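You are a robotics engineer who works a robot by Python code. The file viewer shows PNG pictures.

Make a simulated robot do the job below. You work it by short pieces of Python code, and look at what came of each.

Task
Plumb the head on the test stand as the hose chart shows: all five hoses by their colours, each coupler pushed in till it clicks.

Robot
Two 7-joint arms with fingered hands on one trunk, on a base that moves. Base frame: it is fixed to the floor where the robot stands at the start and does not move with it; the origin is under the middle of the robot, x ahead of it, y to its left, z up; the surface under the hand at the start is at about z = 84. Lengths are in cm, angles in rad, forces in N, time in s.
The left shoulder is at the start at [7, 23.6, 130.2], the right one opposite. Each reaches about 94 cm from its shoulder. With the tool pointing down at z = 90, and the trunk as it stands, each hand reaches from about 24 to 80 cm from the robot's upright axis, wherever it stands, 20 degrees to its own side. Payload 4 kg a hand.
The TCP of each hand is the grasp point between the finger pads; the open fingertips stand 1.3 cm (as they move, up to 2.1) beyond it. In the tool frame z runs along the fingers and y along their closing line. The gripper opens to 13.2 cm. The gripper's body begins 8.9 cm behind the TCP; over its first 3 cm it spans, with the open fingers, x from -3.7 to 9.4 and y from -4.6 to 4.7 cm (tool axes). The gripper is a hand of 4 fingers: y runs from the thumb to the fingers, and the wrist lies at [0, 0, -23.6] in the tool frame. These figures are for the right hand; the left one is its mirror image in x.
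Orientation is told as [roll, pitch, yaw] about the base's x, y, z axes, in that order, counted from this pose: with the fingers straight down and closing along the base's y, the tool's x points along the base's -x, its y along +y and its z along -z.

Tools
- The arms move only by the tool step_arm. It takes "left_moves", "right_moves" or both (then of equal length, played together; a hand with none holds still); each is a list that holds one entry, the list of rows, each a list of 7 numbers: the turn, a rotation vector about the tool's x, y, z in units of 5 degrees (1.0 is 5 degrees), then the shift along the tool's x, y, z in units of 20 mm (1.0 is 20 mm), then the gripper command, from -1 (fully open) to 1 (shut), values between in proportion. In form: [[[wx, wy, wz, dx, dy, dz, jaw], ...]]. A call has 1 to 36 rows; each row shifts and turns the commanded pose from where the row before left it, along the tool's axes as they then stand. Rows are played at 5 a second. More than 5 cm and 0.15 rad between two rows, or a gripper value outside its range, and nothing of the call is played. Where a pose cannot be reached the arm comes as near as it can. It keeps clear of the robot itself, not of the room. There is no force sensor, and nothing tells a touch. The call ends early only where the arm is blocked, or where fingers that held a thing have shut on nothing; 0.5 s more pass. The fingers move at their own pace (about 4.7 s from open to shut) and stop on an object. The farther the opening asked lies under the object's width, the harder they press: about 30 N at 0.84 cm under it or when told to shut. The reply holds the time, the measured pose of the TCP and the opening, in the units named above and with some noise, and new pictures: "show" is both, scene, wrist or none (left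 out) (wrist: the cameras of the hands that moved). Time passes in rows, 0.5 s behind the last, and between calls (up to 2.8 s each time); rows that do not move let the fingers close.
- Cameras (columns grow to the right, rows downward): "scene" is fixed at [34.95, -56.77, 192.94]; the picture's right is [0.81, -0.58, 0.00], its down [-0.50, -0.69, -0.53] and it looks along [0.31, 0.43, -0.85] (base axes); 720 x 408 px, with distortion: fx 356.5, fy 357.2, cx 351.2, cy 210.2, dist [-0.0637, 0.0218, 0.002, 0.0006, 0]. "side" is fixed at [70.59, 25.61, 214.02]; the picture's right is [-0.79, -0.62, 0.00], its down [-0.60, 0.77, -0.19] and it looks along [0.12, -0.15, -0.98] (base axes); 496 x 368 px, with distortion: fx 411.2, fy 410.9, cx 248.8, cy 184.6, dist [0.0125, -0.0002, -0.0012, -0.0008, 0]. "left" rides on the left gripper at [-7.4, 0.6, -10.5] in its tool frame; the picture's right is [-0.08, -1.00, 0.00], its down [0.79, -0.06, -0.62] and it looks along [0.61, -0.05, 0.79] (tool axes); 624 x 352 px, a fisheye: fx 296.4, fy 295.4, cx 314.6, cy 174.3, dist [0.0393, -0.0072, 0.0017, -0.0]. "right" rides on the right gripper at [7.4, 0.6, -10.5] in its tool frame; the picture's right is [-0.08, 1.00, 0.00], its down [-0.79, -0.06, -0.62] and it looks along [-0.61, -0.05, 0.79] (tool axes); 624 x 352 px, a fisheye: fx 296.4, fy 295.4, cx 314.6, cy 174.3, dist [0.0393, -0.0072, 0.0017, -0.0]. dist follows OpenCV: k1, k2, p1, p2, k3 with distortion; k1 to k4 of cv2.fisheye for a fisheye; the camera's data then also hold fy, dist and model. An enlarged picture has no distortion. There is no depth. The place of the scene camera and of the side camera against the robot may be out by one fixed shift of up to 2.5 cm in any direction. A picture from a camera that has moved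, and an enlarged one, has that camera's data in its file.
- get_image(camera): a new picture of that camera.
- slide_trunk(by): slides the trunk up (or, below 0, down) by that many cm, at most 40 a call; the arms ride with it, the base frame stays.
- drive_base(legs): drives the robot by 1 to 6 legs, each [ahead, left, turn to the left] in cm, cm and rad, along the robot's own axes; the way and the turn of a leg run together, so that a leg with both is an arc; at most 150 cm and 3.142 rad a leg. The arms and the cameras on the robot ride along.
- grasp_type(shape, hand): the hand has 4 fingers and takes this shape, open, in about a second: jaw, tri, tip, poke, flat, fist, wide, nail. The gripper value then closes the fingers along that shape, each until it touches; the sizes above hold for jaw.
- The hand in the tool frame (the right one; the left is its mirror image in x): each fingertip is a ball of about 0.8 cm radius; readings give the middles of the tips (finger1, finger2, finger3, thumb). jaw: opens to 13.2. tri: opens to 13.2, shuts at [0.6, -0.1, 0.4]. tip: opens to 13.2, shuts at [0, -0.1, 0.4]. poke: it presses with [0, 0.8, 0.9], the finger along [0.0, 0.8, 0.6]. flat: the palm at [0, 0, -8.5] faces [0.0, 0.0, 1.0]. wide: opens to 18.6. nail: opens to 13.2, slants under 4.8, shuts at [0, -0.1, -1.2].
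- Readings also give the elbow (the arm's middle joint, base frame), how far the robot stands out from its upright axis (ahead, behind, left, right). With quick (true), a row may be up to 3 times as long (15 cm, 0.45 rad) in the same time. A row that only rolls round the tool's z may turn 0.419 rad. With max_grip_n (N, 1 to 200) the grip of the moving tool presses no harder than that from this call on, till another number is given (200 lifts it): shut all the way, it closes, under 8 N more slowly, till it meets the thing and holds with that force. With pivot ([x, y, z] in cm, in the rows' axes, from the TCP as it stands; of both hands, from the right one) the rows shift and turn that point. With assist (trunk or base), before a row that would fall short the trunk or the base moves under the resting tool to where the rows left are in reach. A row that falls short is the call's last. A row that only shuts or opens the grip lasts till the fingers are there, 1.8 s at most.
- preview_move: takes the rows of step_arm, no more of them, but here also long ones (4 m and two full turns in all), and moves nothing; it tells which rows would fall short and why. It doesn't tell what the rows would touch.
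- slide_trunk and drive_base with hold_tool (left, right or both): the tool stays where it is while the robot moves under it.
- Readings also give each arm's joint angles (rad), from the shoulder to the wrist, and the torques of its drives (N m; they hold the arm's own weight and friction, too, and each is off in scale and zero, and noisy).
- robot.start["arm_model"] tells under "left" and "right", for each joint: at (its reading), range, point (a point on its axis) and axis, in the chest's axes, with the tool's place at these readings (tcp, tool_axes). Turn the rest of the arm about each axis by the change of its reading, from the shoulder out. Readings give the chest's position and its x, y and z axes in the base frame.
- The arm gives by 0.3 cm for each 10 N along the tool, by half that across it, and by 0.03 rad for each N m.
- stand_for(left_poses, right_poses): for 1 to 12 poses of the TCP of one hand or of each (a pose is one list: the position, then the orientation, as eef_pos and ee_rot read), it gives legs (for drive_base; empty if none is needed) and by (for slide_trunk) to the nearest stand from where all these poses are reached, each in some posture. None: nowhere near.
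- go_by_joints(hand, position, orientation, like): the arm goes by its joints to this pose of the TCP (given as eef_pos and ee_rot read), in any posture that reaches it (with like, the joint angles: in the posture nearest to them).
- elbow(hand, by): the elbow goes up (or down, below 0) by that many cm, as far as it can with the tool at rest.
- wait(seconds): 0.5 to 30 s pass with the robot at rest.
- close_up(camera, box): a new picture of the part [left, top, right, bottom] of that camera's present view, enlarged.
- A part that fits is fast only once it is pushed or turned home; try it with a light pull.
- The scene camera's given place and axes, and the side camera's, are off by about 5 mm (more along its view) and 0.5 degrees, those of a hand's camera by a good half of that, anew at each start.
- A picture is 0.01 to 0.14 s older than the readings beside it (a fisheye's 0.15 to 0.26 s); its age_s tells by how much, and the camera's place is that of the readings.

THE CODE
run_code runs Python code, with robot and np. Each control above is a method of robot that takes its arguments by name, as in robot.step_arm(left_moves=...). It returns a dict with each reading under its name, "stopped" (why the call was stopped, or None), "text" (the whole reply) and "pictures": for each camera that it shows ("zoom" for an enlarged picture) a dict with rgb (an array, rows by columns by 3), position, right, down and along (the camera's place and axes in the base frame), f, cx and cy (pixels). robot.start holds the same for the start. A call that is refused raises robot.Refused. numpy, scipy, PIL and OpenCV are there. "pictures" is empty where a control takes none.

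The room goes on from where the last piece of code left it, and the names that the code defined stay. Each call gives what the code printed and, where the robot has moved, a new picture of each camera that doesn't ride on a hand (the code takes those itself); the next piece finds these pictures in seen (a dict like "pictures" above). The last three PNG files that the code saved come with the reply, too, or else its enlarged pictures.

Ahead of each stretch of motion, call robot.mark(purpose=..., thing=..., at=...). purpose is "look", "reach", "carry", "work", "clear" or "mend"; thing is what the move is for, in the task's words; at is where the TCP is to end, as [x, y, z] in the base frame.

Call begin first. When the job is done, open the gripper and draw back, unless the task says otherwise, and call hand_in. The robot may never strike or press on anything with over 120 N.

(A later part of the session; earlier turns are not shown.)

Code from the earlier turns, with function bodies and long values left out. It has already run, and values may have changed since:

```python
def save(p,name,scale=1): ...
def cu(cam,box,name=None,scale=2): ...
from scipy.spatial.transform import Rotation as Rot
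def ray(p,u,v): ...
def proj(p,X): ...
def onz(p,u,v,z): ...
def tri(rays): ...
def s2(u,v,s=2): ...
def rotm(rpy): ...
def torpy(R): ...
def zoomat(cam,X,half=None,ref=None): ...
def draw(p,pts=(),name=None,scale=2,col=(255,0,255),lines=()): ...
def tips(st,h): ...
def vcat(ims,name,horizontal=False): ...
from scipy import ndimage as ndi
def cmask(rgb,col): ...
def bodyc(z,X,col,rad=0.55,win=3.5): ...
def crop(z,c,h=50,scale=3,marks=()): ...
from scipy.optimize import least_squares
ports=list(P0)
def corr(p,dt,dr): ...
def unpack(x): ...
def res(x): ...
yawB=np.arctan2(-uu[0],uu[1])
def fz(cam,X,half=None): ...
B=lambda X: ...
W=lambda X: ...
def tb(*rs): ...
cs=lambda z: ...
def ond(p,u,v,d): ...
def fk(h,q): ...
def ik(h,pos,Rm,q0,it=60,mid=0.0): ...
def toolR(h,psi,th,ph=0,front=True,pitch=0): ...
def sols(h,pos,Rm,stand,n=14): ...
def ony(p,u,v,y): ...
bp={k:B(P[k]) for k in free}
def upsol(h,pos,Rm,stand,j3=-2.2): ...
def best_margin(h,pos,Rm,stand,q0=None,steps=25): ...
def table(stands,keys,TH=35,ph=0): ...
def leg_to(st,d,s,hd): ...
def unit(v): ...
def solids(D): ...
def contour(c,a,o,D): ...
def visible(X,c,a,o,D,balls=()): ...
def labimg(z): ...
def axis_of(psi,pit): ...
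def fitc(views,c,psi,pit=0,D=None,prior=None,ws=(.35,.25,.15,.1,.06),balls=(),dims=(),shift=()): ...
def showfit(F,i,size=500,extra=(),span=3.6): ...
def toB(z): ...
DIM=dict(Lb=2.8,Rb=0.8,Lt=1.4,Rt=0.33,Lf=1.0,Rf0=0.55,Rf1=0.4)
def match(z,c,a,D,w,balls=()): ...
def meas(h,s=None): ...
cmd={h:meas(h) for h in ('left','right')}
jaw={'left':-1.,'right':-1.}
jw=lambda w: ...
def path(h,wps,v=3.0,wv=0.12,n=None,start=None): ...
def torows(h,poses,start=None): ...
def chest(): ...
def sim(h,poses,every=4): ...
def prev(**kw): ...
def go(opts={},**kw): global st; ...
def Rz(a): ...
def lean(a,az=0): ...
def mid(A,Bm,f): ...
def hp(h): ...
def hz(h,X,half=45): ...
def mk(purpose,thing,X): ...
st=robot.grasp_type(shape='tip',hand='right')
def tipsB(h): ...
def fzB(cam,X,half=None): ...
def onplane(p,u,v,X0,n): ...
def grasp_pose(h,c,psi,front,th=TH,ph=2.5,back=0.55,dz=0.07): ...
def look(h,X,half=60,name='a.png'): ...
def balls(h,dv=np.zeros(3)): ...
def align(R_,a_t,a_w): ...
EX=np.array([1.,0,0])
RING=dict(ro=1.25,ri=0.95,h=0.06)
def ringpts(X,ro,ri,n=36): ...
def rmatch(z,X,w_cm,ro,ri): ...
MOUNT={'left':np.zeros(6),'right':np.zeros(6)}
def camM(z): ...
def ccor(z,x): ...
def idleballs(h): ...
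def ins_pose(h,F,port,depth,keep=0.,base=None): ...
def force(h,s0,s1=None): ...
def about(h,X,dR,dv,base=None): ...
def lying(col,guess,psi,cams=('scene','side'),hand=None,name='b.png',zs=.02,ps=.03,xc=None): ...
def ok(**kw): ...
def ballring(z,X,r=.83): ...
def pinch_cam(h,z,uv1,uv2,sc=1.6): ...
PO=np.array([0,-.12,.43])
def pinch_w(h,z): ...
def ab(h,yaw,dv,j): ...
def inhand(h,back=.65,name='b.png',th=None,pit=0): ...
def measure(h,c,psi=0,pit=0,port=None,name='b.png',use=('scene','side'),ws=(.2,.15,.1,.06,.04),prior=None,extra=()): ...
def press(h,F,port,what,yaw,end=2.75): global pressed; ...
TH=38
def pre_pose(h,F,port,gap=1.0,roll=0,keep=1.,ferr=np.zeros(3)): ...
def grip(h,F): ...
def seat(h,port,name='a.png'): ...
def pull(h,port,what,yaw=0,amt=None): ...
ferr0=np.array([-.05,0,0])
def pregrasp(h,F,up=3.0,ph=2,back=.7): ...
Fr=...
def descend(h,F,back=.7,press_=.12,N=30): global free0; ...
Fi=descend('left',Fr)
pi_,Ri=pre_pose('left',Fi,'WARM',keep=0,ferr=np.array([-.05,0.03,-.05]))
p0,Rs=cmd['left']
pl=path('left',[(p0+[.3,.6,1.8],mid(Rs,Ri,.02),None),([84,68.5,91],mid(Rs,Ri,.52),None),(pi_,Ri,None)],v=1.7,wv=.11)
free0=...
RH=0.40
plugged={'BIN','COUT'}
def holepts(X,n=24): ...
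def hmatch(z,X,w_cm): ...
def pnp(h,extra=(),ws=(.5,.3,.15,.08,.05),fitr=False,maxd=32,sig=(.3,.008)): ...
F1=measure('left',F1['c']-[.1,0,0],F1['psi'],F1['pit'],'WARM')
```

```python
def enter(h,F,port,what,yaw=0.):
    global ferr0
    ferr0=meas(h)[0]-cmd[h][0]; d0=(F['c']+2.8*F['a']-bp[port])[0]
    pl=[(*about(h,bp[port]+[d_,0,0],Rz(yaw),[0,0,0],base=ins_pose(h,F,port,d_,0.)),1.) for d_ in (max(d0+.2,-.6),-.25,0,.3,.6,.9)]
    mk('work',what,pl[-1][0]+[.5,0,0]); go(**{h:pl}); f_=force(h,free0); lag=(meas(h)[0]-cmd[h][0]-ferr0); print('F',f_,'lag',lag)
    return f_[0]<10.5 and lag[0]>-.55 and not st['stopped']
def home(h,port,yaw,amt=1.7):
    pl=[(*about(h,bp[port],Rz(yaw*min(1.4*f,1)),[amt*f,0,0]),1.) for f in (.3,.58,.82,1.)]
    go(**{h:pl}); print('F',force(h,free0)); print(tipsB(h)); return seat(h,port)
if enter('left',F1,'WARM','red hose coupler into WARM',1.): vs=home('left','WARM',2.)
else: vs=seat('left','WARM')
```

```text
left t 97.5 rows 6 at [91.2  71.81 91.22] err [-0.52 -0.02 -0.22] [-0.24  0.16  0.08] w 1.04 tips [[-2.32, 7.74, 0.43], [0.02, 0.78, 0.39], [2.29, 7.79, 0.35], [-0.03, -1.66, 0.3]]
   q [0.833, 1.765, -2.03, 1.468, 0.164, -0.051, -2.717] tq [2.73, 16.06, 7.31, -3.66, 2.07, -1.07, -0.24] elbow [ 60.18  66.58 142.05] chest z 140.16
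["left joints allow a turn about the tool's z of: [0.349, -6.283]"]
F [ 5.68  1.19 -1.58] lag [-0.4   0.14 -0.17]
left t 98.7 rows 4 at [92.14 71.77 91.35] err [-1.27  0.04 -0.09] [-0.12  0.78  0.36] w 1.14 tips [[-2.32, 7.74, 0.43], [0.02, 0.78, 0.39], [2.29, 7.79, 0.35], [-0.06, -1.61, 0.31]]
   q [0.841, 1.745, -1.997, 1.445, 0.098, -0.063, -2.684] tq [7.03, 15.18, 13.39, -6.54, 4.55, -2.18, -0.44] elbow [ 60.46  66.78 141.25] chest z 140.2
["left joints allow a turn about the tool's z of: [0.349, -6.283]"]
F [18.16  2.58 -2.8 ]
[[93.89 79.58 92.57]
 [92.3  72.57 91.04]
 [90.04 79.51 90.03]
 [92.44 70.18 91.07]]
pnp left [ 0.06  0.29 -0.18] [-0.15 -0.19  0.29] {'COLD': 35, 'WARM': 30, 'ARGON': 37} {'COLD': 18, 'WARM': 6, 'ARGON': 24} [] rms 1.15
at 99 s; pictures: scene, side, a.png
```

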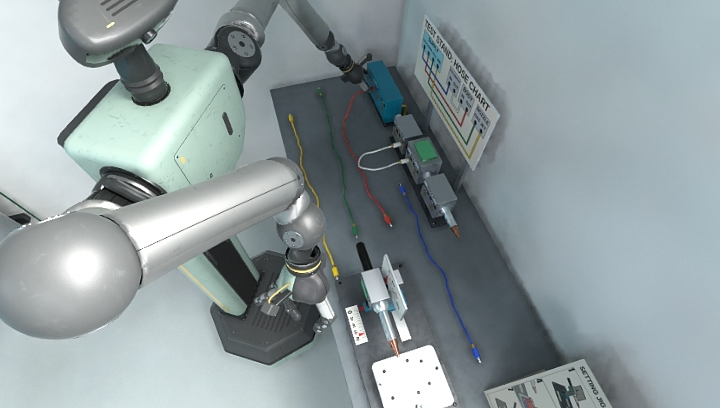

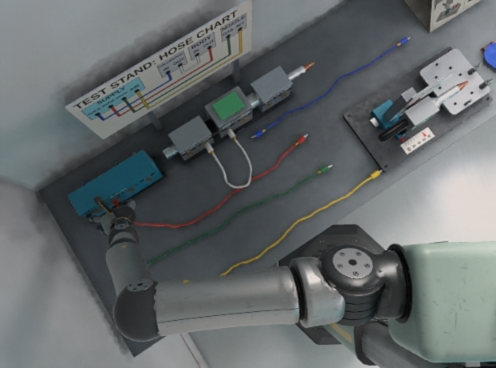

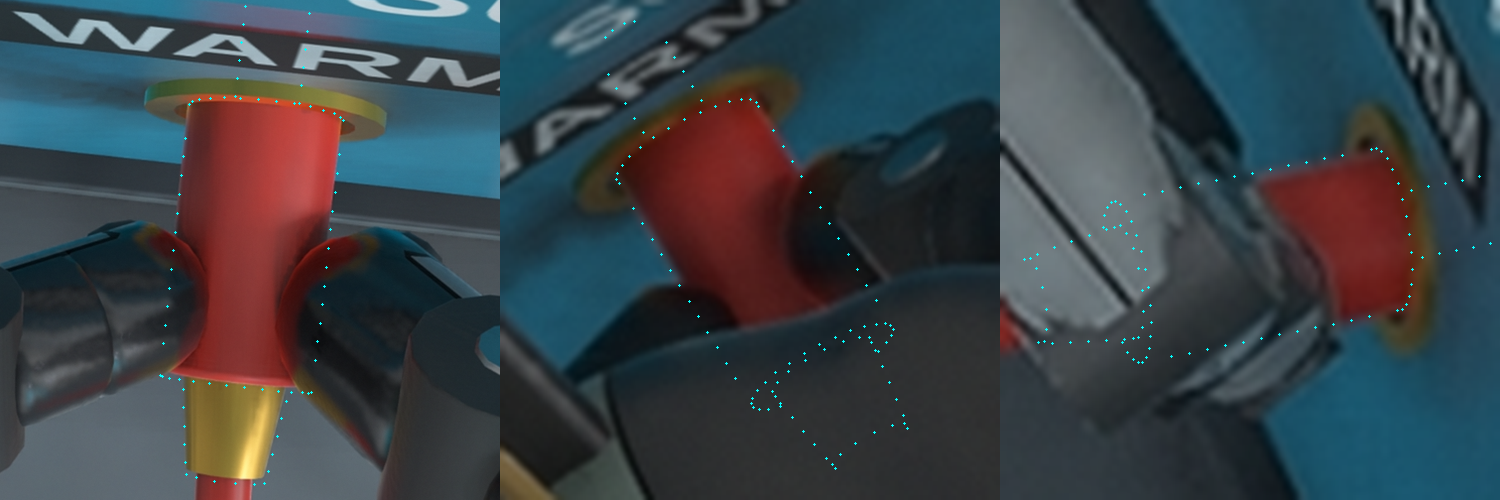

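```python
plugged.add('WARM')
def pull(h,port,what,yaw=0,amt=None):
    e=(meas(h)[0]-cmd[h][0])[0]-ferr0[0]; amt=amt or (-e+.9); pa=meas(h)[0]
    pl=[(*about(h,bp[port],Rz(yaw*f),[-amt*f,0,0]),1.) for f in (.4,.8,1.)]
    mk('work',what+': light pull',pl[-1][0]); go(**{h:pl}); print('F',force(h,free0),'moved',meas(h)[0]-pa); return seat(h,port)
vs=pull('left','WARM','red hose coupler in WARM',-2)
FrR=lying('red',[80,11,85],-75,('side','scene'),name=None); Fb=lying('blue',bp['blueL'],90,('side','scene'),name=None)
z=fzB('side',[84,18,86],70); gr=[np.array([[d_,s_,84.3] for s_ in (0,40)]) for d_ in (70,75,80,85,90)]+[np.array([[d_,s_,84.3] for d_ in (70,90)]) for s_ in (0,10,20,30,40)]
draw(z,[],'c.png',2.4,lines=gr)
```

```text
left t 99.8 rows 3 at [91.87 71.73 91.37] err [ 0.5  -0.03 -0.07] [-0.24 -0.3   0.25] w 1.08 tips [[-2.15, 7.9, 0.29], [0.02, 0.78, 0.39], [2.29, 7.79, 0.35], [-0.06, -1.61, 0.31]]
   q [0.819, 1.765, -2.018, 1.47, 0.175, -0.058, -2.714] tq [-3.63, 15.51, 1.08, -0.95, -0.41, 0.77, -0.31] elbow [ 60.02  66.78 142.03] chest z 140.26
["left joints allow a turn about the tool's z of: [0.349, -6.283]"]
F [-7.93 -1.41 -0.8 ] moved [-0.26 -0.04  0.02]
pnp left [ 0.03  0.24 -0.17] [-0.13 -0.11 -0.08] {'COLD': 36, 'WARM': 34, 'ARGON': 38, 'AIR': 35} {'COLD': 24, 'ARGON': 24, 'AIR': 21} [] rms 0.85
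red [80.57 12.3  84.99] [-82.05   1.34] 0.35 [73, 76]
blue [89.84 22.5  84.99] [90.56  0.3 ] 0.34 [62, 81]
at 100 s; pictures: scene, side, a.png, c.png
```

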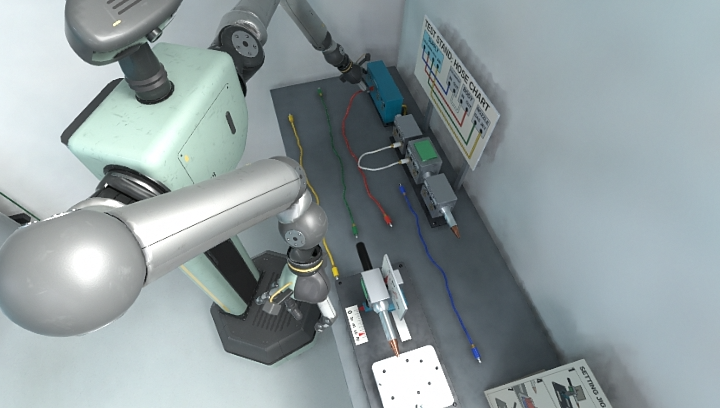

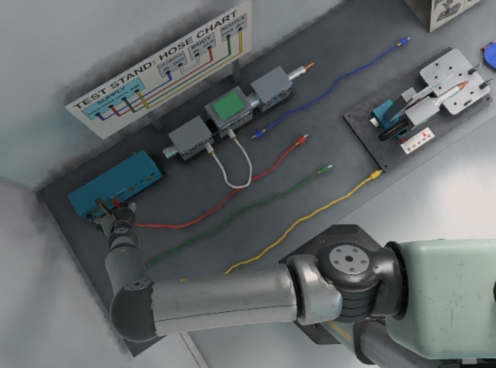

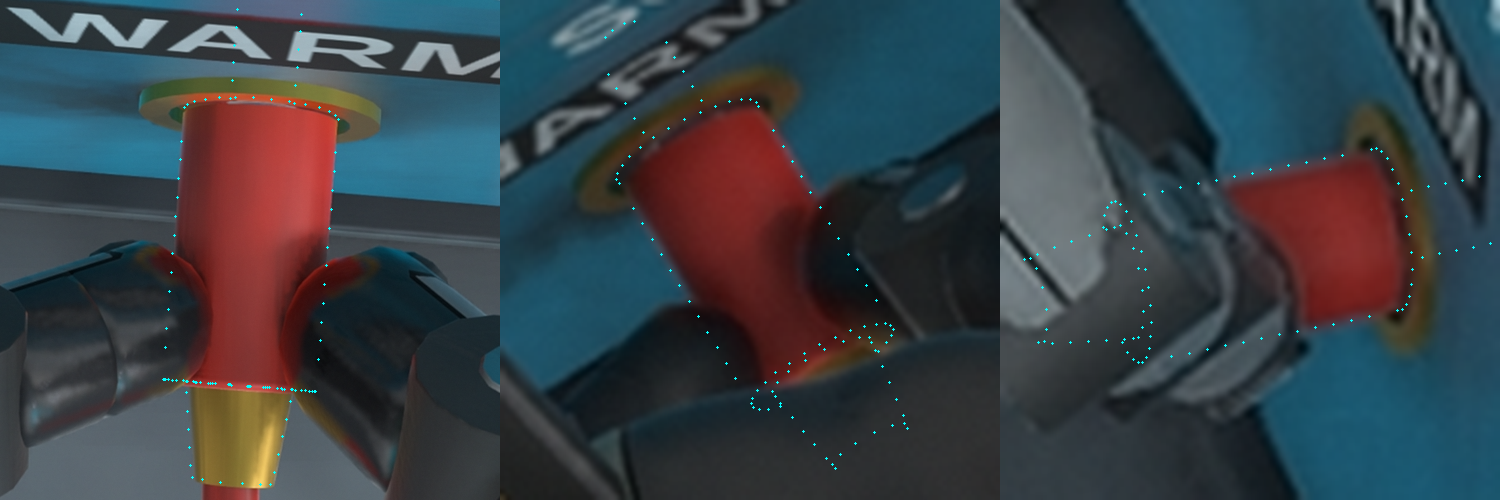

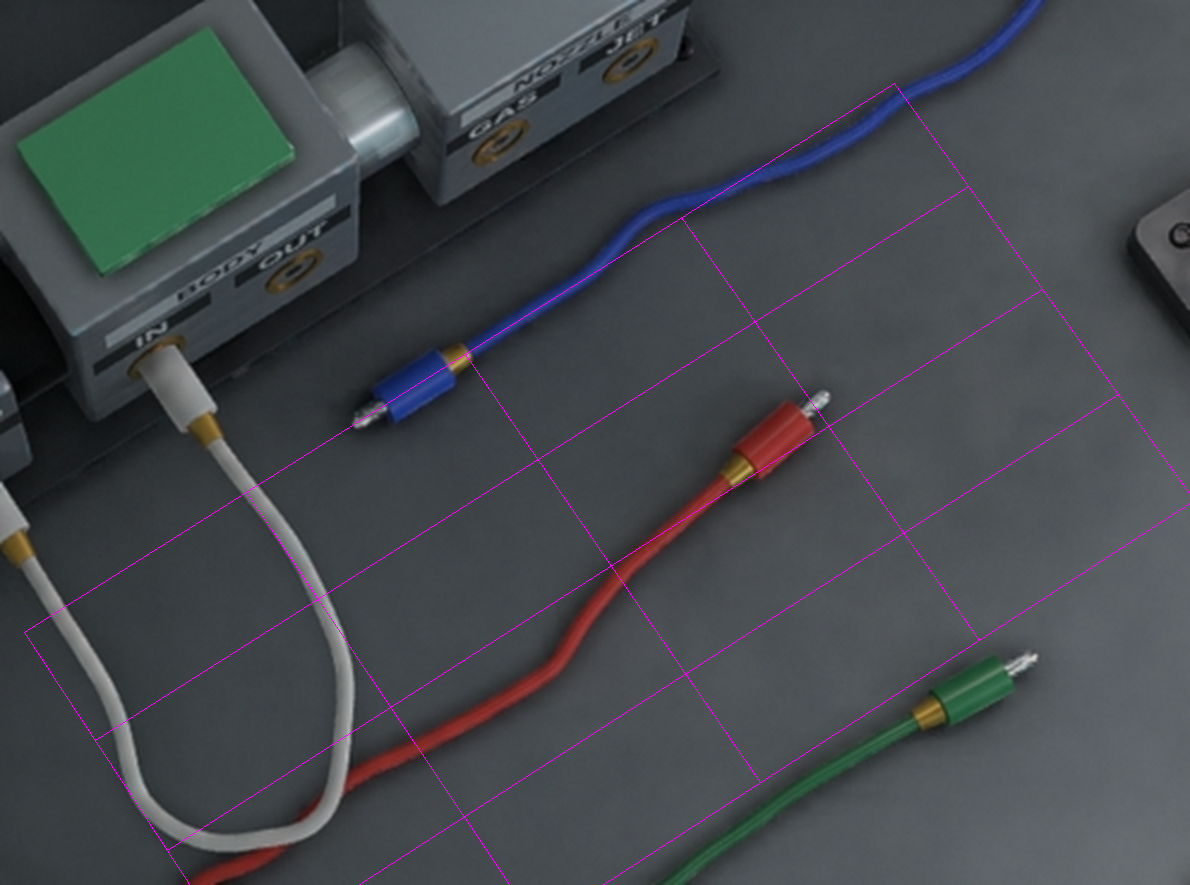

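```python
TH=28; p0,Rs=cmd['left']; jo=jw(2.8)
Rg=toolR('left',92,TH,0,True); gp=np.array([87.1,21.75,85.0])-Rg@[0,0,.43]
jaw['left']=jo
pl=[(p0,Rs,jo)]+path('left',[(p0+[-1.5,-.3,3.4],mid(Rs,Rg,.03),None),([85,58,100],mid(Rs,Rg,.3),jw(7.2)),([85.5,31,100],mid(Rs,Rg,.8),jw(7.2)),(gp+[-.5,1.2,9],mid(Rs,Rg,.97),None),(gp+[0,0,3],Rg,None)],v=3.6)
R2=toolR('left',105,TH,2,True)
test=pl+[(gp,Rg,0),(gp+[-.3,0,0],mid(Rg,R2,.5),0),(gp+[-.5,0,0],R2,0)]
sim('left',test,3); print(ok(left=test),len(pl))
for stand in ([26.7,19,140,-31.6],[27.5,21,140,-10],[28,23,140,14]):
    print(stand,[best_margin('left',np.array([85,52,103]),toolR('left',ps_,TH,2,True),np.array(stand,float)) for ps_ in (60,)])
```

```text
0 [ 0.75  1.76 -1.97  1.47  0.18 -0.06 -2.71] err 0.000 elbow [ 60.57  66.69 141.97] wrist [ 73.37  71.09 117.23]
3 [ 0.6   1.95 -1.74  1.79  0.05 -0.24 -2.59] err 0.000 elbow [ 57.5   67.09 148.14] wrist [ 71.01  67.43 123.4 ]
6 [ 0.56  1.93 -1.4   2.16 -0.49 -0.68 -2.  ] err 0.000 elbow [ 59.    66.39 148.45] wrist [ 72.81  53.97 127.24]
9 [ 1.45  1.47 -1.91  2.14 -1.47 -0.76 -1.02] err 0.000 elbow [ 68.49  61.31 138.32] wrist [ 78.76  37.48 127.29]
12 [ 1.8   0.92 -2.34  1.99 -1.47 -0.34 -0.37] err 0.000 elbow [ 78.41  45.65 143.17] wrist [ 80.54  22.48 127.25]
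15 [ 1.69  0.61 -2.24  1.65 -1.47 -0.03 -0.14] err 0.000 elbow [ 80.03  34.84 141.79] wrist [ 83.7   11.72 126.08]
18 [ 1.43  0.42 -2.14  1.19 -1.43  0.02 -0.17] err 0.000 elbow [ 78.77  28.38 134.01] wrist [ 87.29   6.85 117.92]
21 [ 1.28  0.35 -2.06  0.92 -1.42  0.03 -0.23] err 0.000 elbow [ 77.11  26.61 129.31] wrist [ 89.27   6.96 113.16]
22 [ 1.26  0.33 -2.02  0.82 -1.45  0.07 -0.22] err 0.000 elbow [ 76.71  26.15 128.55] wrist [ 90.86   7.28 113.1 ]
True 20
[26.7, 19, 140, -31.6] [(np.float64(-0.054700035561193995), array([ 2.15,  1.44, -2.57,  2.  , -1.47, -0.49, -0.96]), array([ 68.15,  61.27, 141.31]))]
[27.5, 21, 140, -10] [(np.float64(0.14268054002338326), array([ 1.88,  0.73, -2.34,  1.84, -1.32, -0.27, -0.86]), array([ 68.02,  59.61, 146.43]))]
[28, 23, 140, 14] [(np.float64(0.25142946790866727), array([ 1.82,  0.05, -2.31,  1.44, -1.18, -0.04, -0.98]), array([ 62.01,  55.03, 146.81]))]
at 100 s; pictures: scene, side
```

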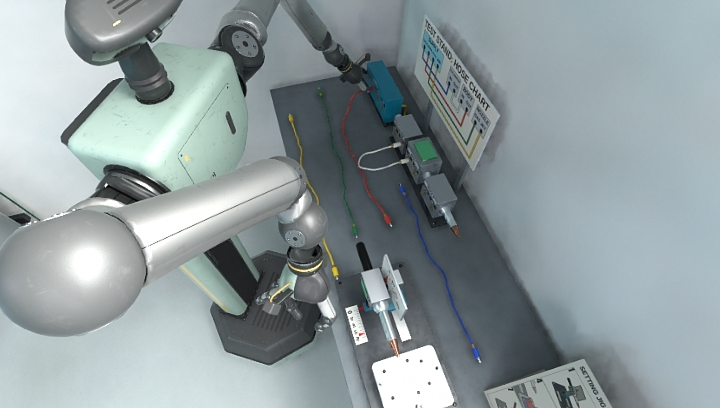

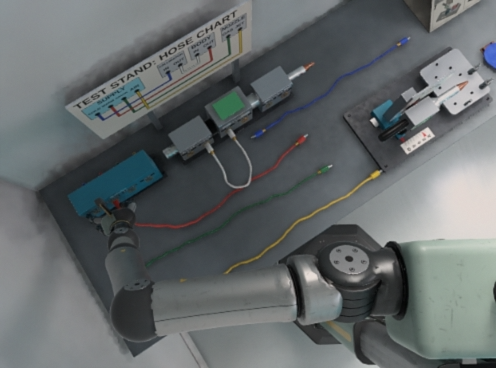

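```python
mk('clear','red hose coupler in WARM',p0); go(left=pl[:1])
if st['left_width']>2.2:
    mk('reach','blue hose coupler',gp); go(left=pl[1:]); vs=seat(None,'WARM')
    Fb=lying('blue',Fb['c'],90.5,(),hand='left',zs=.3); print('pinch-coupler',pinch_w('left',Fb['views'][0])-Fb['c'],tipsB('left')); draw(hp('left'),[],'c.png')
```

```text
left t 101.6 rows 1 at [91.19 71.83 91.27] err [-0.19  0.06 -0.17] [-0.1   0.22  0.01] w 2.9 tips [[-2.27, 10.21, -1.21], [0.01, 2.14, 0.5], [2.33, 10.3, -1.2], [0.01, -2.37, 0.35]]
   q [0.815, 1.765, -2.019, 1.475, 0.169, -0.059, -2.716] tq [0.45, 16.26, 5.11, -2.31, 1.22, -0.51, -0.24] elbow [ 60.18  66.75 141.74] chest z 140.16
["left joints allow a turn about the tool's z of: [0.349, -6.283]"]
left t 108.2 rows 19 at [86.95 21.43 88.21] err [-0.15 -0.12 -0.17] [-0.21 -0.11 -0.05] w 7.17 tips [[-2.27, 10.21, -1.21], [0.03, 4.36, 0.54], [2.33, 10.3, -1.2], [-0.08, -4.52, 0.39]]
   q [1.492, 0.354, -2.347, 1.222, -1.269, 0.148, -0.091] tq [20.9, 0.58, 5.53, -1.68, -0.78, -0.09, -0.26] elbow [ 78.47  26.29 135.36] chest z 140.17
["left joints allow a turn about the tool's z of: [2.967, -3.142]"]
blue [89.86 22.51 84.98] [90.08 -0.38] 0.48 [58]
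pinch-coupler [-2.86 -0.9   3.07] [[76.7  22.52 90.32]
 [82.59 21.51 87.71]
 [76.75 18.46 88.17]
 [91.46 21.84 87.91]]
at 108 s; pictures: scene, side, a.png, b.png, c.png
```

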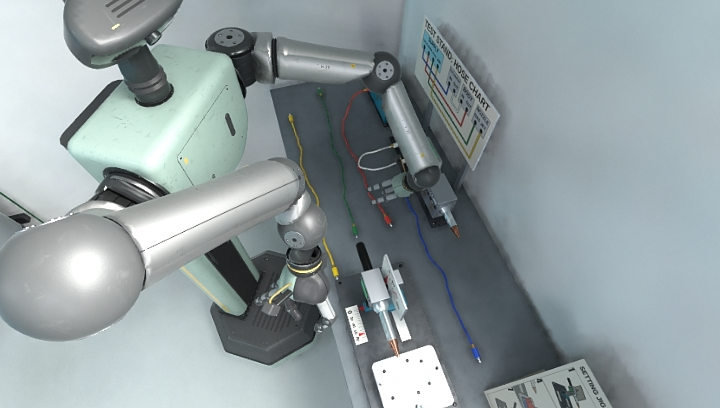

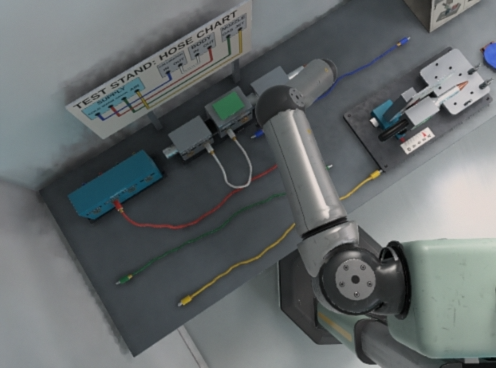

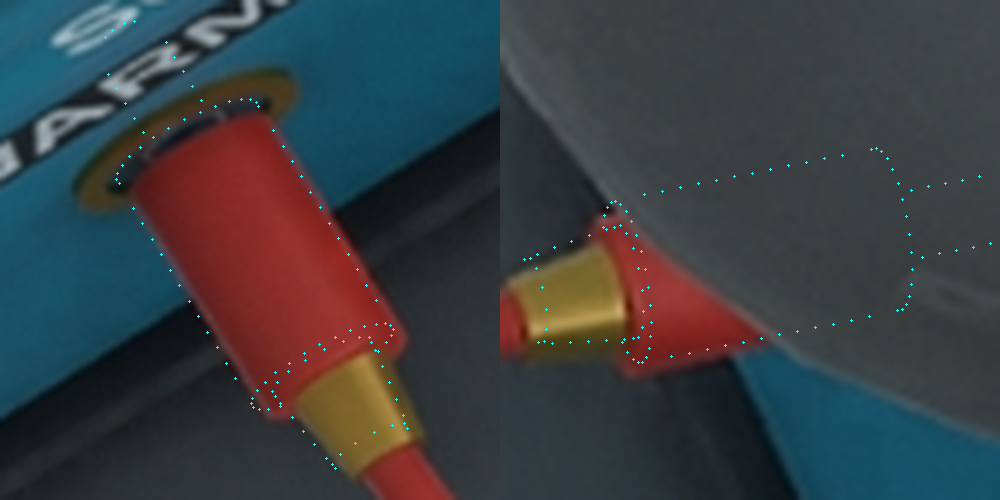

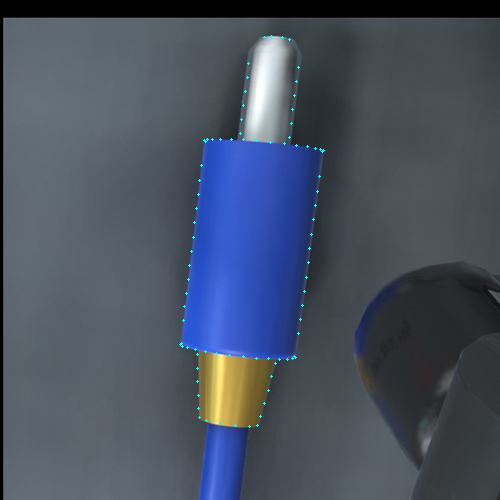

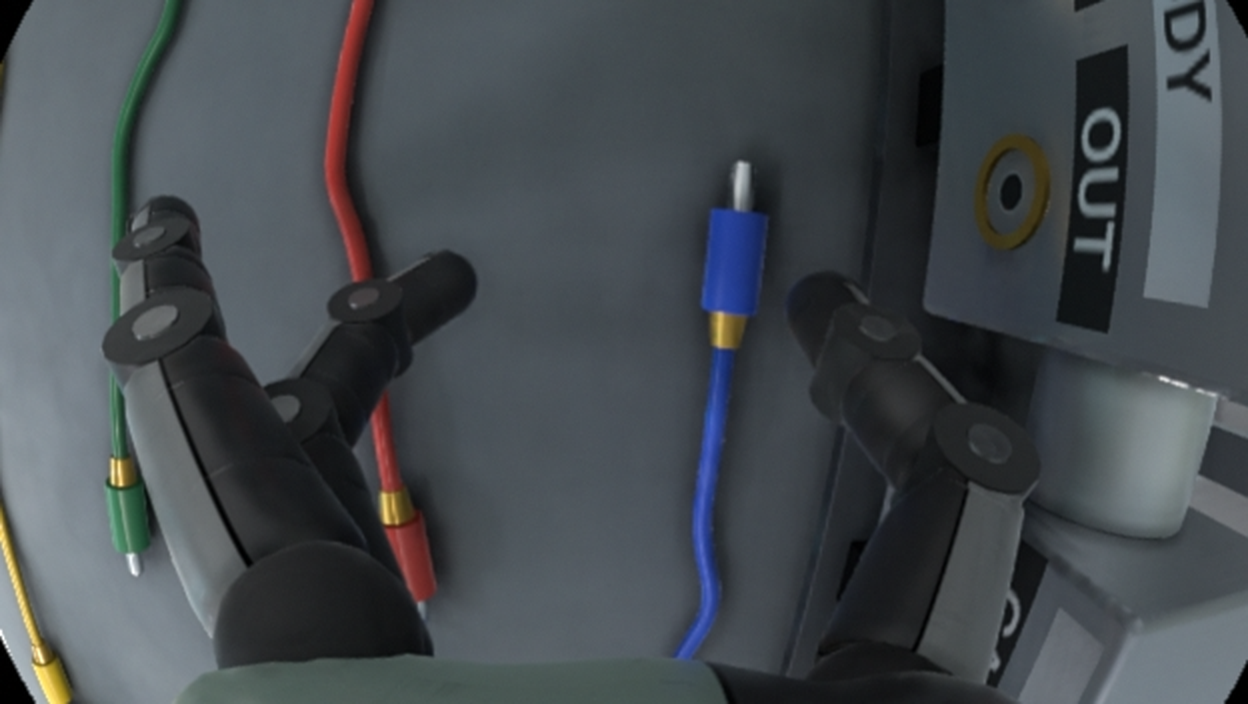

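```python
def gap(port,cams=('side','scene'),g0=.1,psi=0,pit=4):
    X=bp[port]; vs=[fzB(c,X-[1.5,0,0]) for c in cams]; a=axis_of(np.radians(psi),np.radians(pit))
    F=fitc(vs,X-[g0,0,0]-1.4*a,np.radians(psi),np.radians(pit),ws=(.2,.15,.1,.06),prior=[1,1,1,.3,.3] if len(cams)>1 else [1,1,.01,.3,.01])
    print(port,'front',F['c']+1.4*F['a']-X,np.degrees([F['psi'],F['pit']]),'rms %.2f'%F['rms'],F['n']); return F
G=[gap('WARM',('side',),.25,3),gap('COUT',('side',)),gap('BIN',('side',))]; vcat([showfit(F,0,500,span=2.6) for F in G],'a.png',True)
free0=st; j1=jaw['left']; j2=jw(2.3)
pl=[ab('left',0,[.2,.05,-.9],j1),ab('left',0,[.3,.1,-2.1],j1),ab('left',0,[.3,.1,-2.6],j1)]+[ab('left',9*f,[.3-.9*f,.1-.2*f,-2.62],j2) for f in np.linspace(0,1,9)[1:]]
if ok(left=pl):
    go(left=pl); print('F',force('left',free0))
    Fb=lying('blue',[87,22.3,85],102,(),hand='left',zs=.3); print('pinch-coupler',pinch_w('left',Fb['views'][0])-Fb['c'],tipsB('left')); draw(hp('left'),[],'c.png')
```

```text
WARM front [-0.21 -0.03  0.  ] [-0.12  4.17] rms 0.30 [65]
COUT front [-0.04  0.    0.  ] [0.5  4.17] rms 0.40 [65]
BIN front [-0.02  0.    0.  ] [0.86 4.14] rms 0.38 [66]
left t 110.8 rows 11 at [86.3  21.42 85.72] err [-0.24 -0.02 -0.04] [ 0.03 -0.05  0.03] w 2.44 tips [[-2.24, 9.88, -0.88], [-0.03, 2.19, 0.49], [2.3, 9.64, -0.61], [0.02, -2.33, 0.39]]
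   q [1.405, 0.323, -2.32, 1.065, -1.276, 0.213, -0.037] tq [20.92, 0.14, 5.25, -2.26, -0.76, -0.07, -0.27] elbow [ 77.64  25.35 132.47] chest z 140.17
["left joints allow a turn about the tool's z of: [2.967, -3.142]"]
F [ 0.25  0.   -0.04]
blue [86.77 22.07 85.  ] [100.77  -1.04] 0.82 [58]
pinch-coupler [-0.37 -0.63  0.49] [[76.3  21.06 87.54]
 [84.1  21.25 85.3 ]
 [77.28 17.3  85.17]
 [88.56 22.03 85.37]]
at 111 s; pictures: scene, side, a.png, b.png, c.png
```

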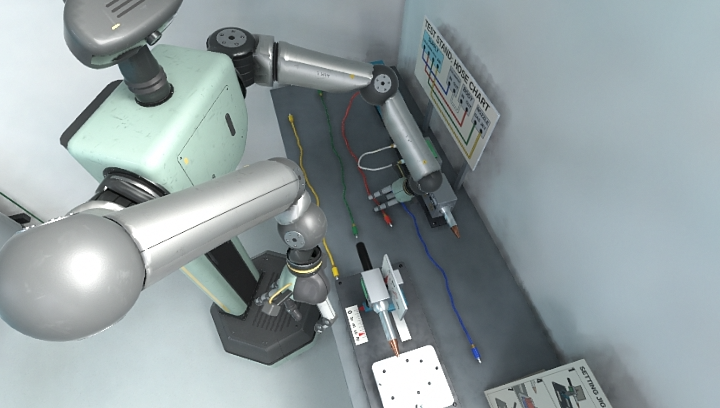

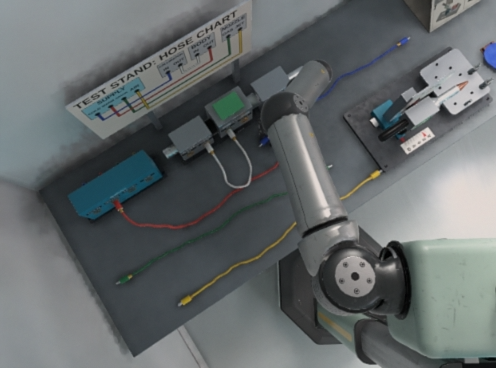

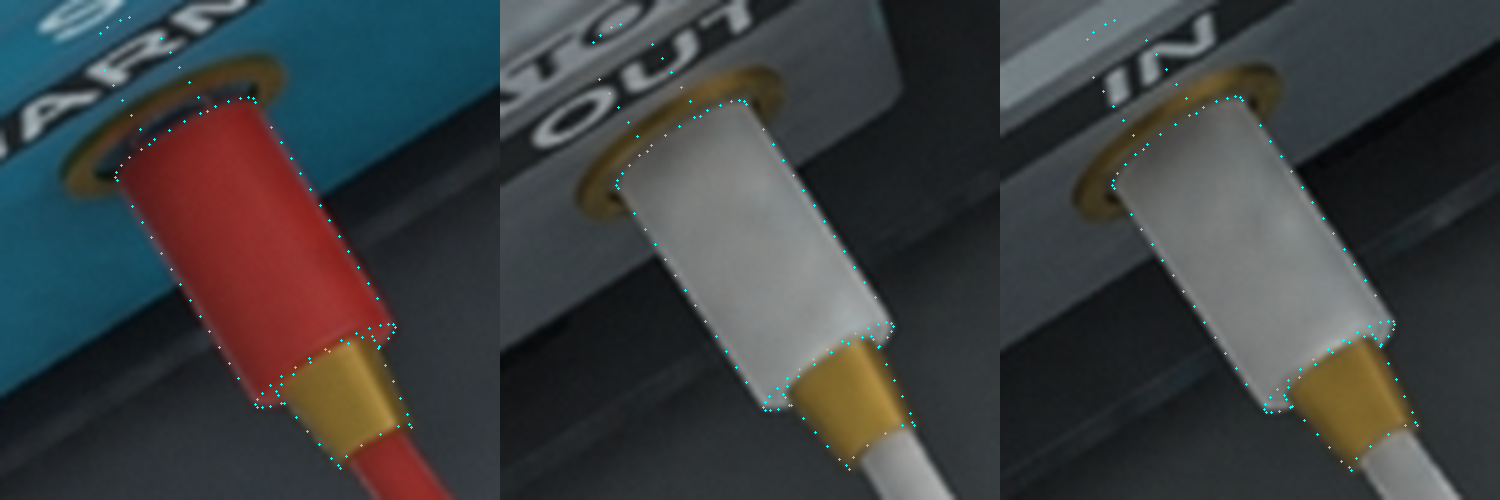

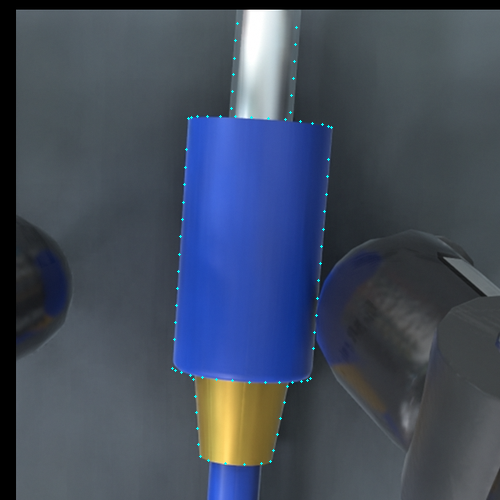

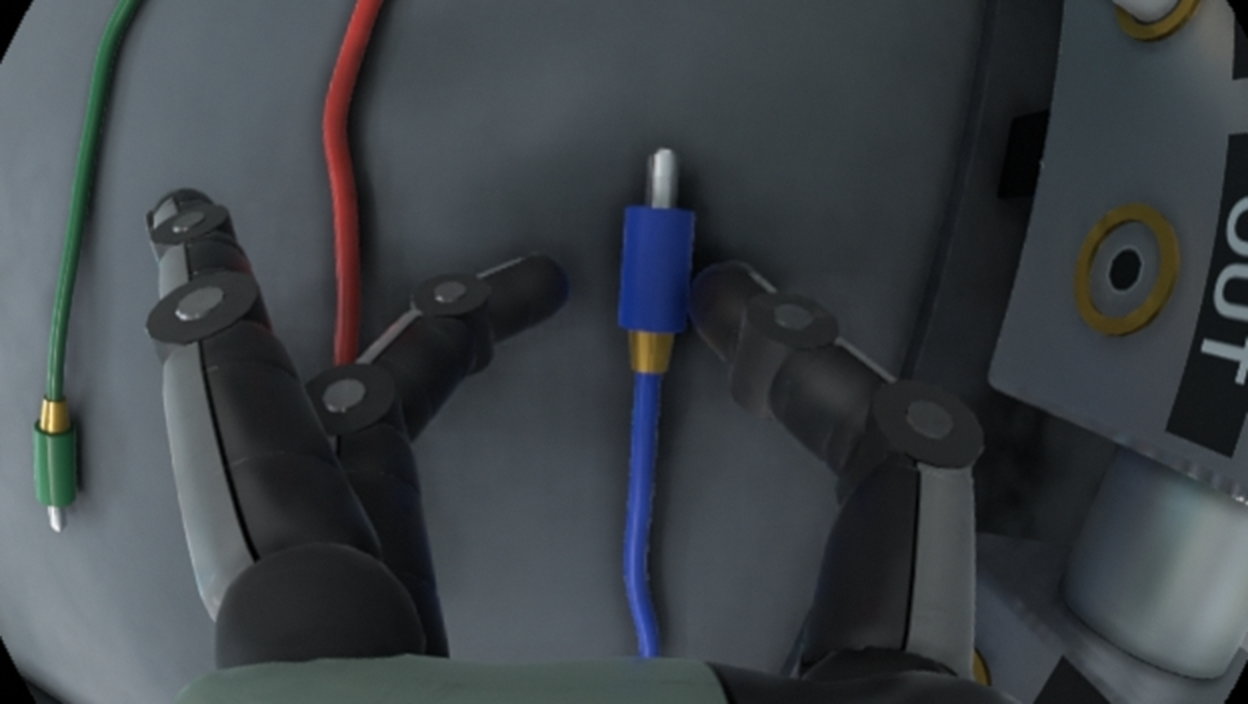

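```python
X=cmd['left'][0]+cmd['left'][1]@PO; dR=Rot.from_rotvec(axis_of(Fb['psi'],0)*np.radians(2.5)).as_matrix()
g0=about('left',X,dR,[.1,0,-.58])
pl=[(*g0,j2)]+[(*g0,1.)]*5+[(g0[0]+[-.1,.1,.8],g0[1],1.),(g0[0]+[-.4,.5,2.6],Rz(-2)@g0[1],1.)]
go(left=pl); Fi=inhand('left',back=.55)
```

```text
left t 113.7 rows 8 at [86.2  21.91 87.66] err [-0.06 -0.03 -0.12] [-0.14  0.06  0.28] w 1.07 tips [[-2.29, 7.58, 0.48], [-0.03, 1.02, 0.54], [2.29, 7.58, 0.38], [-0.01, -1.62, 0.25]]
   q [1.45, 0.361, -2.309, 1.129, -1.302, 0.229, -0.084] tq [20.66, -0.2, 5.23, -1.7, -0.89, -0.05, -0.18] elbow [ 78.21  26.61 134.11] chest z 140.0
["left joints allow a turn about the tool's z of: [2.967, -3.142]"]
in hand [86.17 22.63 87.03] [97.54  1.07] rms 0.46 [44] pinch back 0.61 up 0.41
at 114 s; pictures: scene, side, b.png
```

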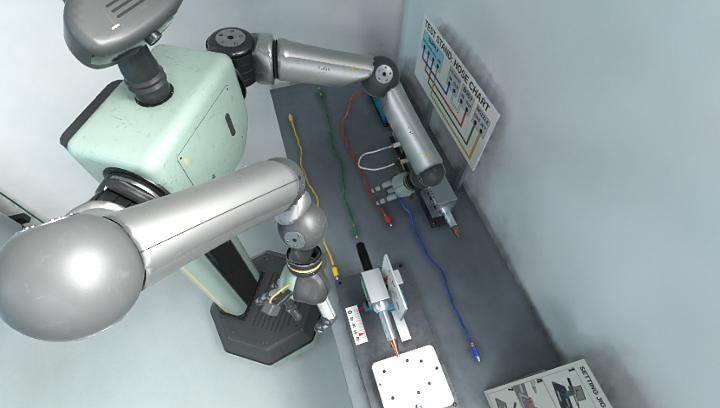

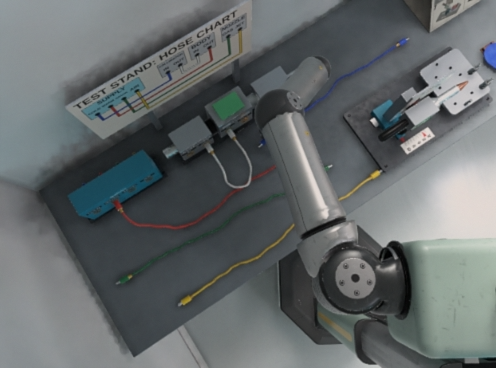

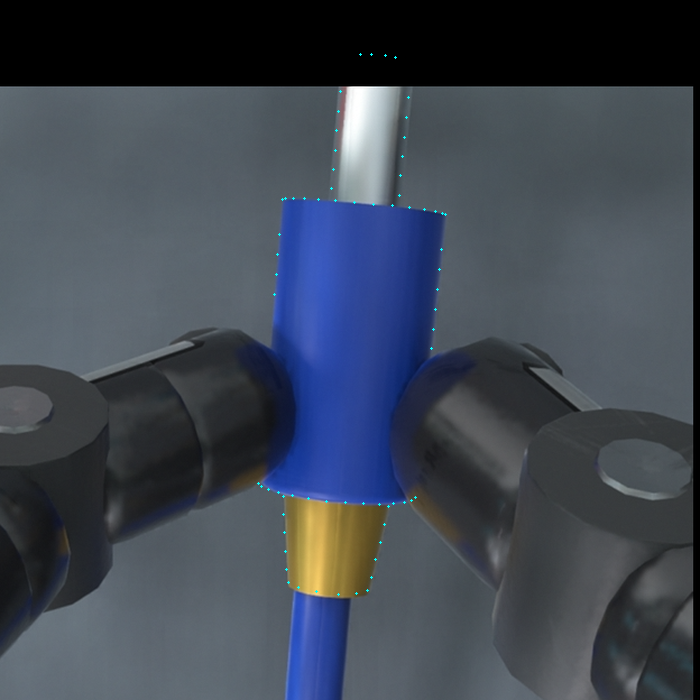

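```python
p0,Rs=cmd['left']; Rh=toolR('left',62,TH,2,True,pitch=16); ph_=np.array([87.5,53.5,97.5])
pl=path('left',[([85.5,24.5,95],mid(Rs,Rh,.2),None),([86,33,98.5],mid(Rs,Rh,.5),None),(ph_,Rh,None)],v=2.6)
sim('left',pl,3)
for stand in ([26.7,19,140,-31.6],[27.5,21,140,-10],[28,23,140,14]): print(stand,best_margin('left',ph_,Rh,np.array(stand,float)))
if ok(left=pl):
    mk('carry','blue hose coupler to COLD',ph_); go(left=pl)
    def overview(X=[82,30,86],half=125,name='c.png'):
        z=fzB('side',X,half); gr=[np.array([[d_,s_,84.3] for s_ in (-10,90)]) for d_ in (60,70,80,90)]+[np.array([[d_,s_,84.3] for d_ in (60,90)]) for s_ in range(-10,91,10)]
        draw(z,[],name,2.4,lines=gr,col=(150,150,150)); return z
    z=overview(); draw(fzB('scene',[85,20,88],100),[],'a.png')
```

```text
0 [ 1.46  0.38 -2.28  1.14 -1.35  0.2  -0.11] err 0.000 elbow [ 78.31  26.84 134.44] wrist [ 87.72   7.1  116.64]
3 [ 1.6   0.49 -2.25  1.42 -1.47  0.1  -0.1 ] err 0.000 elbow [ 79.43  30.34 138.92] wrist [ 85.63   8.46 122.24]
6 [ 1.73  0.62 -2.38  1.67 -1.47 -0.02 -0.16] err 0.000 elbow [ 79.7   35.16 142.35] wrist [ 83.82  14.1  124.06]
9 [ 1.75  0.77 -2.46  1.8  -1.47 -0.22 -0.26] err 0.000 elbow [ 79.27  40.54 142.48] wrist [ 83.04  20.5  123.01]
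12 [ 1.76  0.96 -2.51  1.87 -1.47 -0.45 -0.42] err 0.000 elbow [ 77.6   47.17 141.68] wrist [ 82.83  27.88 121.79]
15 [ 1.71  1.18 -2.44  1.87 -1.46 -0.67 -0.64] err 0.000 elbow [ 74.37  53.79 139.77] wrist [ 83.11  34.85 120.8 ]
[26.7, 19, 140, -31.6] (np.float64(0.01106514383422752), array([ 1.71,  1.16, -2.45,  1.86, -1.46, -0.66, -0.64]), array([ 74.42,  53.64, 139.92]))
[27.5, 21, 140, -10] (np.float64(0.09350871435471397), array([ 1.69,  0.46, -2.47,  1.62, -1.34, -0.4 , -0.64]), array([ 71.96,  50.9 , 141.61]))
[28, 23, 140, 14] (np.float64(0.17106693660065186), array([ 1.59, -0.13, -2.39,  1.15, -1.3 , -0.27, -0.92]), array([ 63.45,  49.18, 138.51]))
left t 117.7 rows 16 at [87.37 53.44 97.58] err [-0.13 -0.06  0.08] [-0.17 -0.12  0.13] w 1.07 tips [[-2.29, 7.73, 0.38], [-0.03, 1.02, 0.54], [2.42, 7.72, 0.4], [-0.01, -1.62, 0.25]]
   q [1.785, 1.152, -2.552, 1.894, -1.426, -0.653, -0.604] tq [11.06, -3.51, 5.25, 0.1, -0.99, -0.59, -0.21] elbow [ 75.03  53.09 140.97] chest z 140.18
["left joints allow a turn about the tool's z of: [2.269, -3.491]"]
at 118 s; pictures: scene, side, c.png, a.png
```

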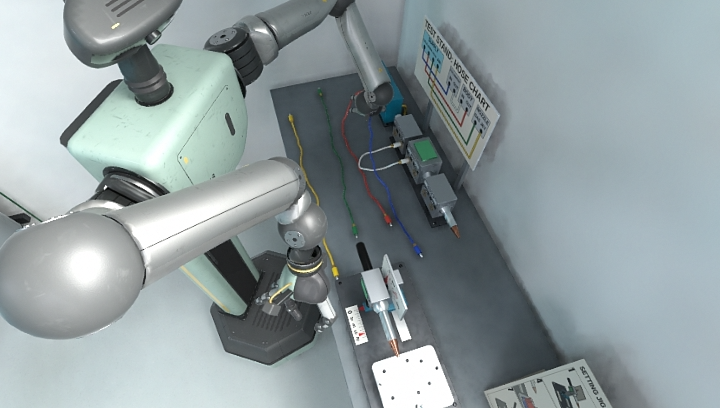

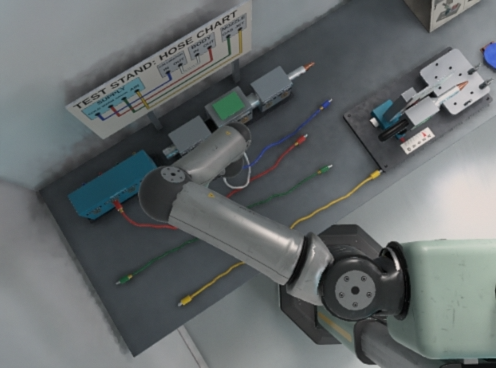

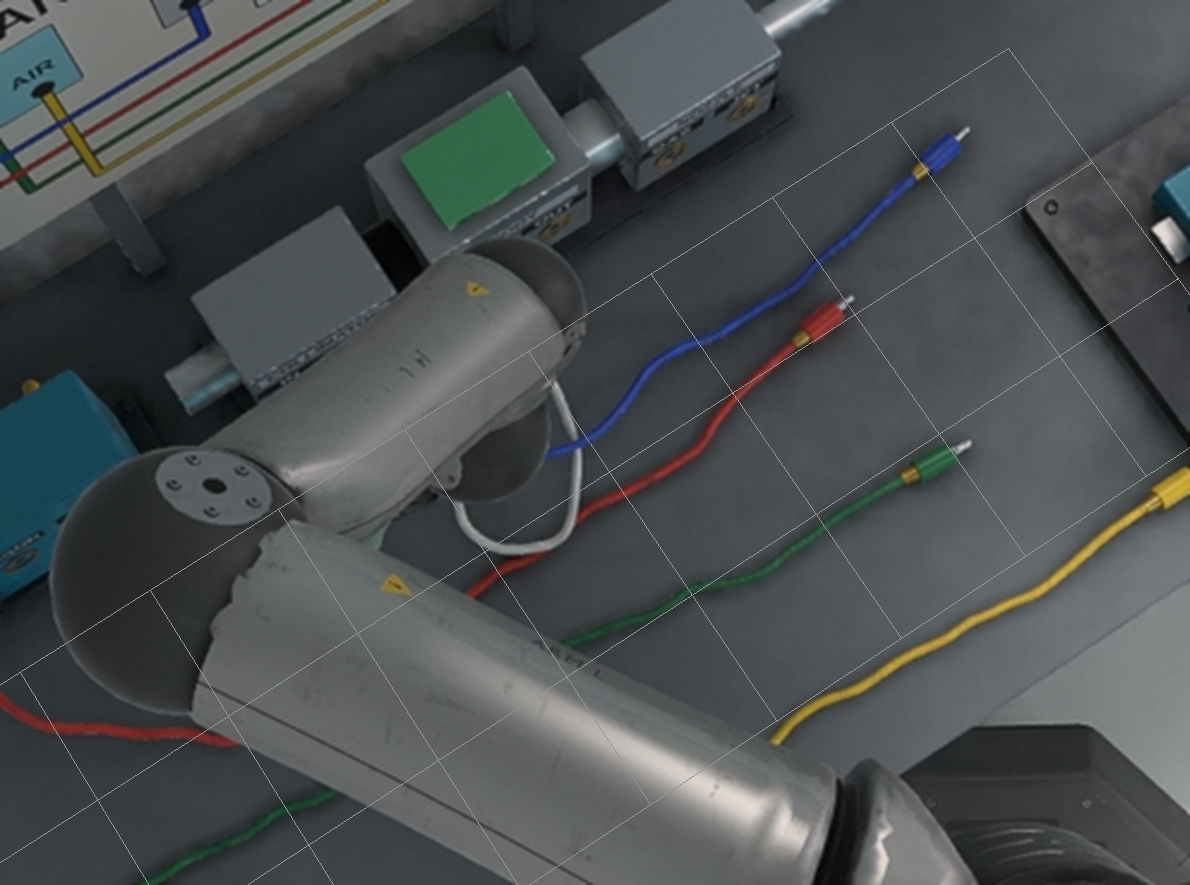

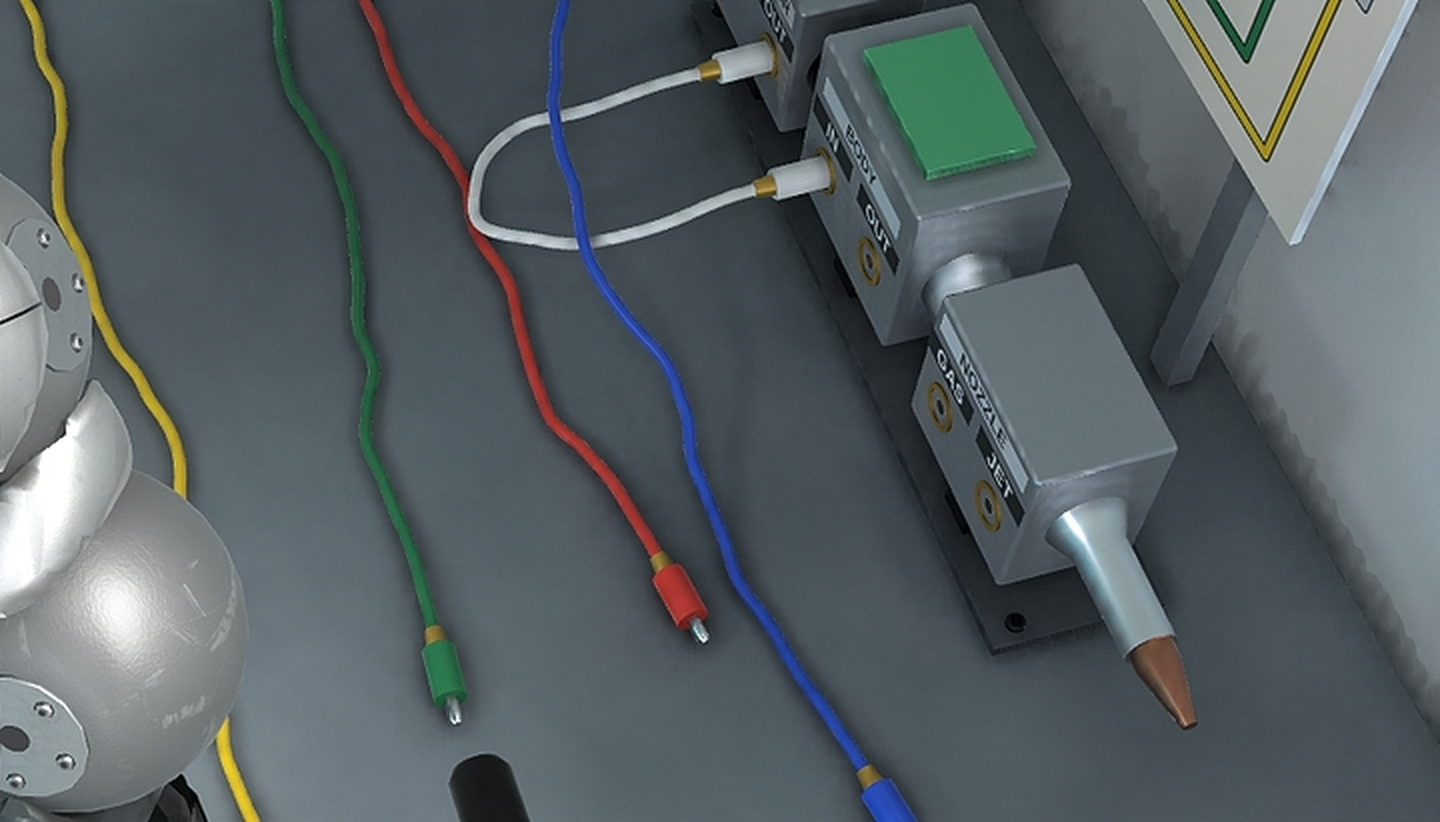

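```python
lg=leg_to(st,28.5,23.5,14); print(lg); before=meas('left')
mk('reach','blue hose, second coupler',[86.3,0,85])
st=robot.drive_base(legs=[lg],hold_tool='left'); print(st['text'])
print(B([*st['robot x, y, heading'][:2],0]),np.degrees(st['robot x, y, heading'][2]-yawB),meas('left')[0]-before[0],meas('right')[0])
FbR=lying('blue',[86.3,-1.5,85],-80,('scene',))
```

```text
[1.08935406191506, 4.822895700758775, 0.7966060152585708]
time: 124.6
left_eef_pos: [100.21, 21.72, 97.58]
left_ee_rot: [0.053, -0.769, 0.722]
left_width: 1.07
left_shape: tip
left_fingertips: [[-2.29, 7.73, 0.38], [-0.03, 1.02, 0.54], [2.42, 7.72, 0.4], [-0.01, -1.62, 0.25]]
left_joint angles: [1.534, -0.056, -2.218, 1.183, -1.419, -0.428, -0.929]
left_joint torques: [20.66, -0.63, 6.25, -2.23, -0.79, -0.74, -0.21]
left_elbow: [77.52, 27.6, 137.33]
right_eef_pos: [72.1, -15.61, 121.03]
right_ee_rot: [-0.183, 0.355, 1.16]
right_width: 3.39
right_shape: tip
right_fingertips: [[2.26, 10.33, -1.37], [0.03, 2.39, 0.47], [-2.28, 10.32, -1.27], [-0.01, -2.64, 0.36]]
right_joint angles: [2.503, 0.417, -2.269, 2.347, -1.269, 0.424, 0.321]
right_joint torques: [15.12, -0.89, 4.19, -5.63, -0.84, 0.06, 0.0]
right_elbow: [58.65, -25.27, 164.96]
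trunk travel left (down, up): [-88.0, 6.0]
robot x, y, heading: [34.47, 12.66, -0.098]
stands out: [68.1, 28.8, 30.1, 43.4]
chest position: [35.04, 12.55, 140.05]
chest axes: [[0.9955, -0.0948, -0.0037], [0.0948, 0.9955, 0.0011], [0.0036, -0.0014, 1.0]]
[28.49 23.17  0.  ] 13.335024308719458 [ 0.35 -0.35  0.  ] [ 73.26   8.65 121.03]
blue [86.05 -0.99 85.  ] [-79.51  -0.55] 0.33 [64]
at 125 s; pictures: scene, side, b.png
```

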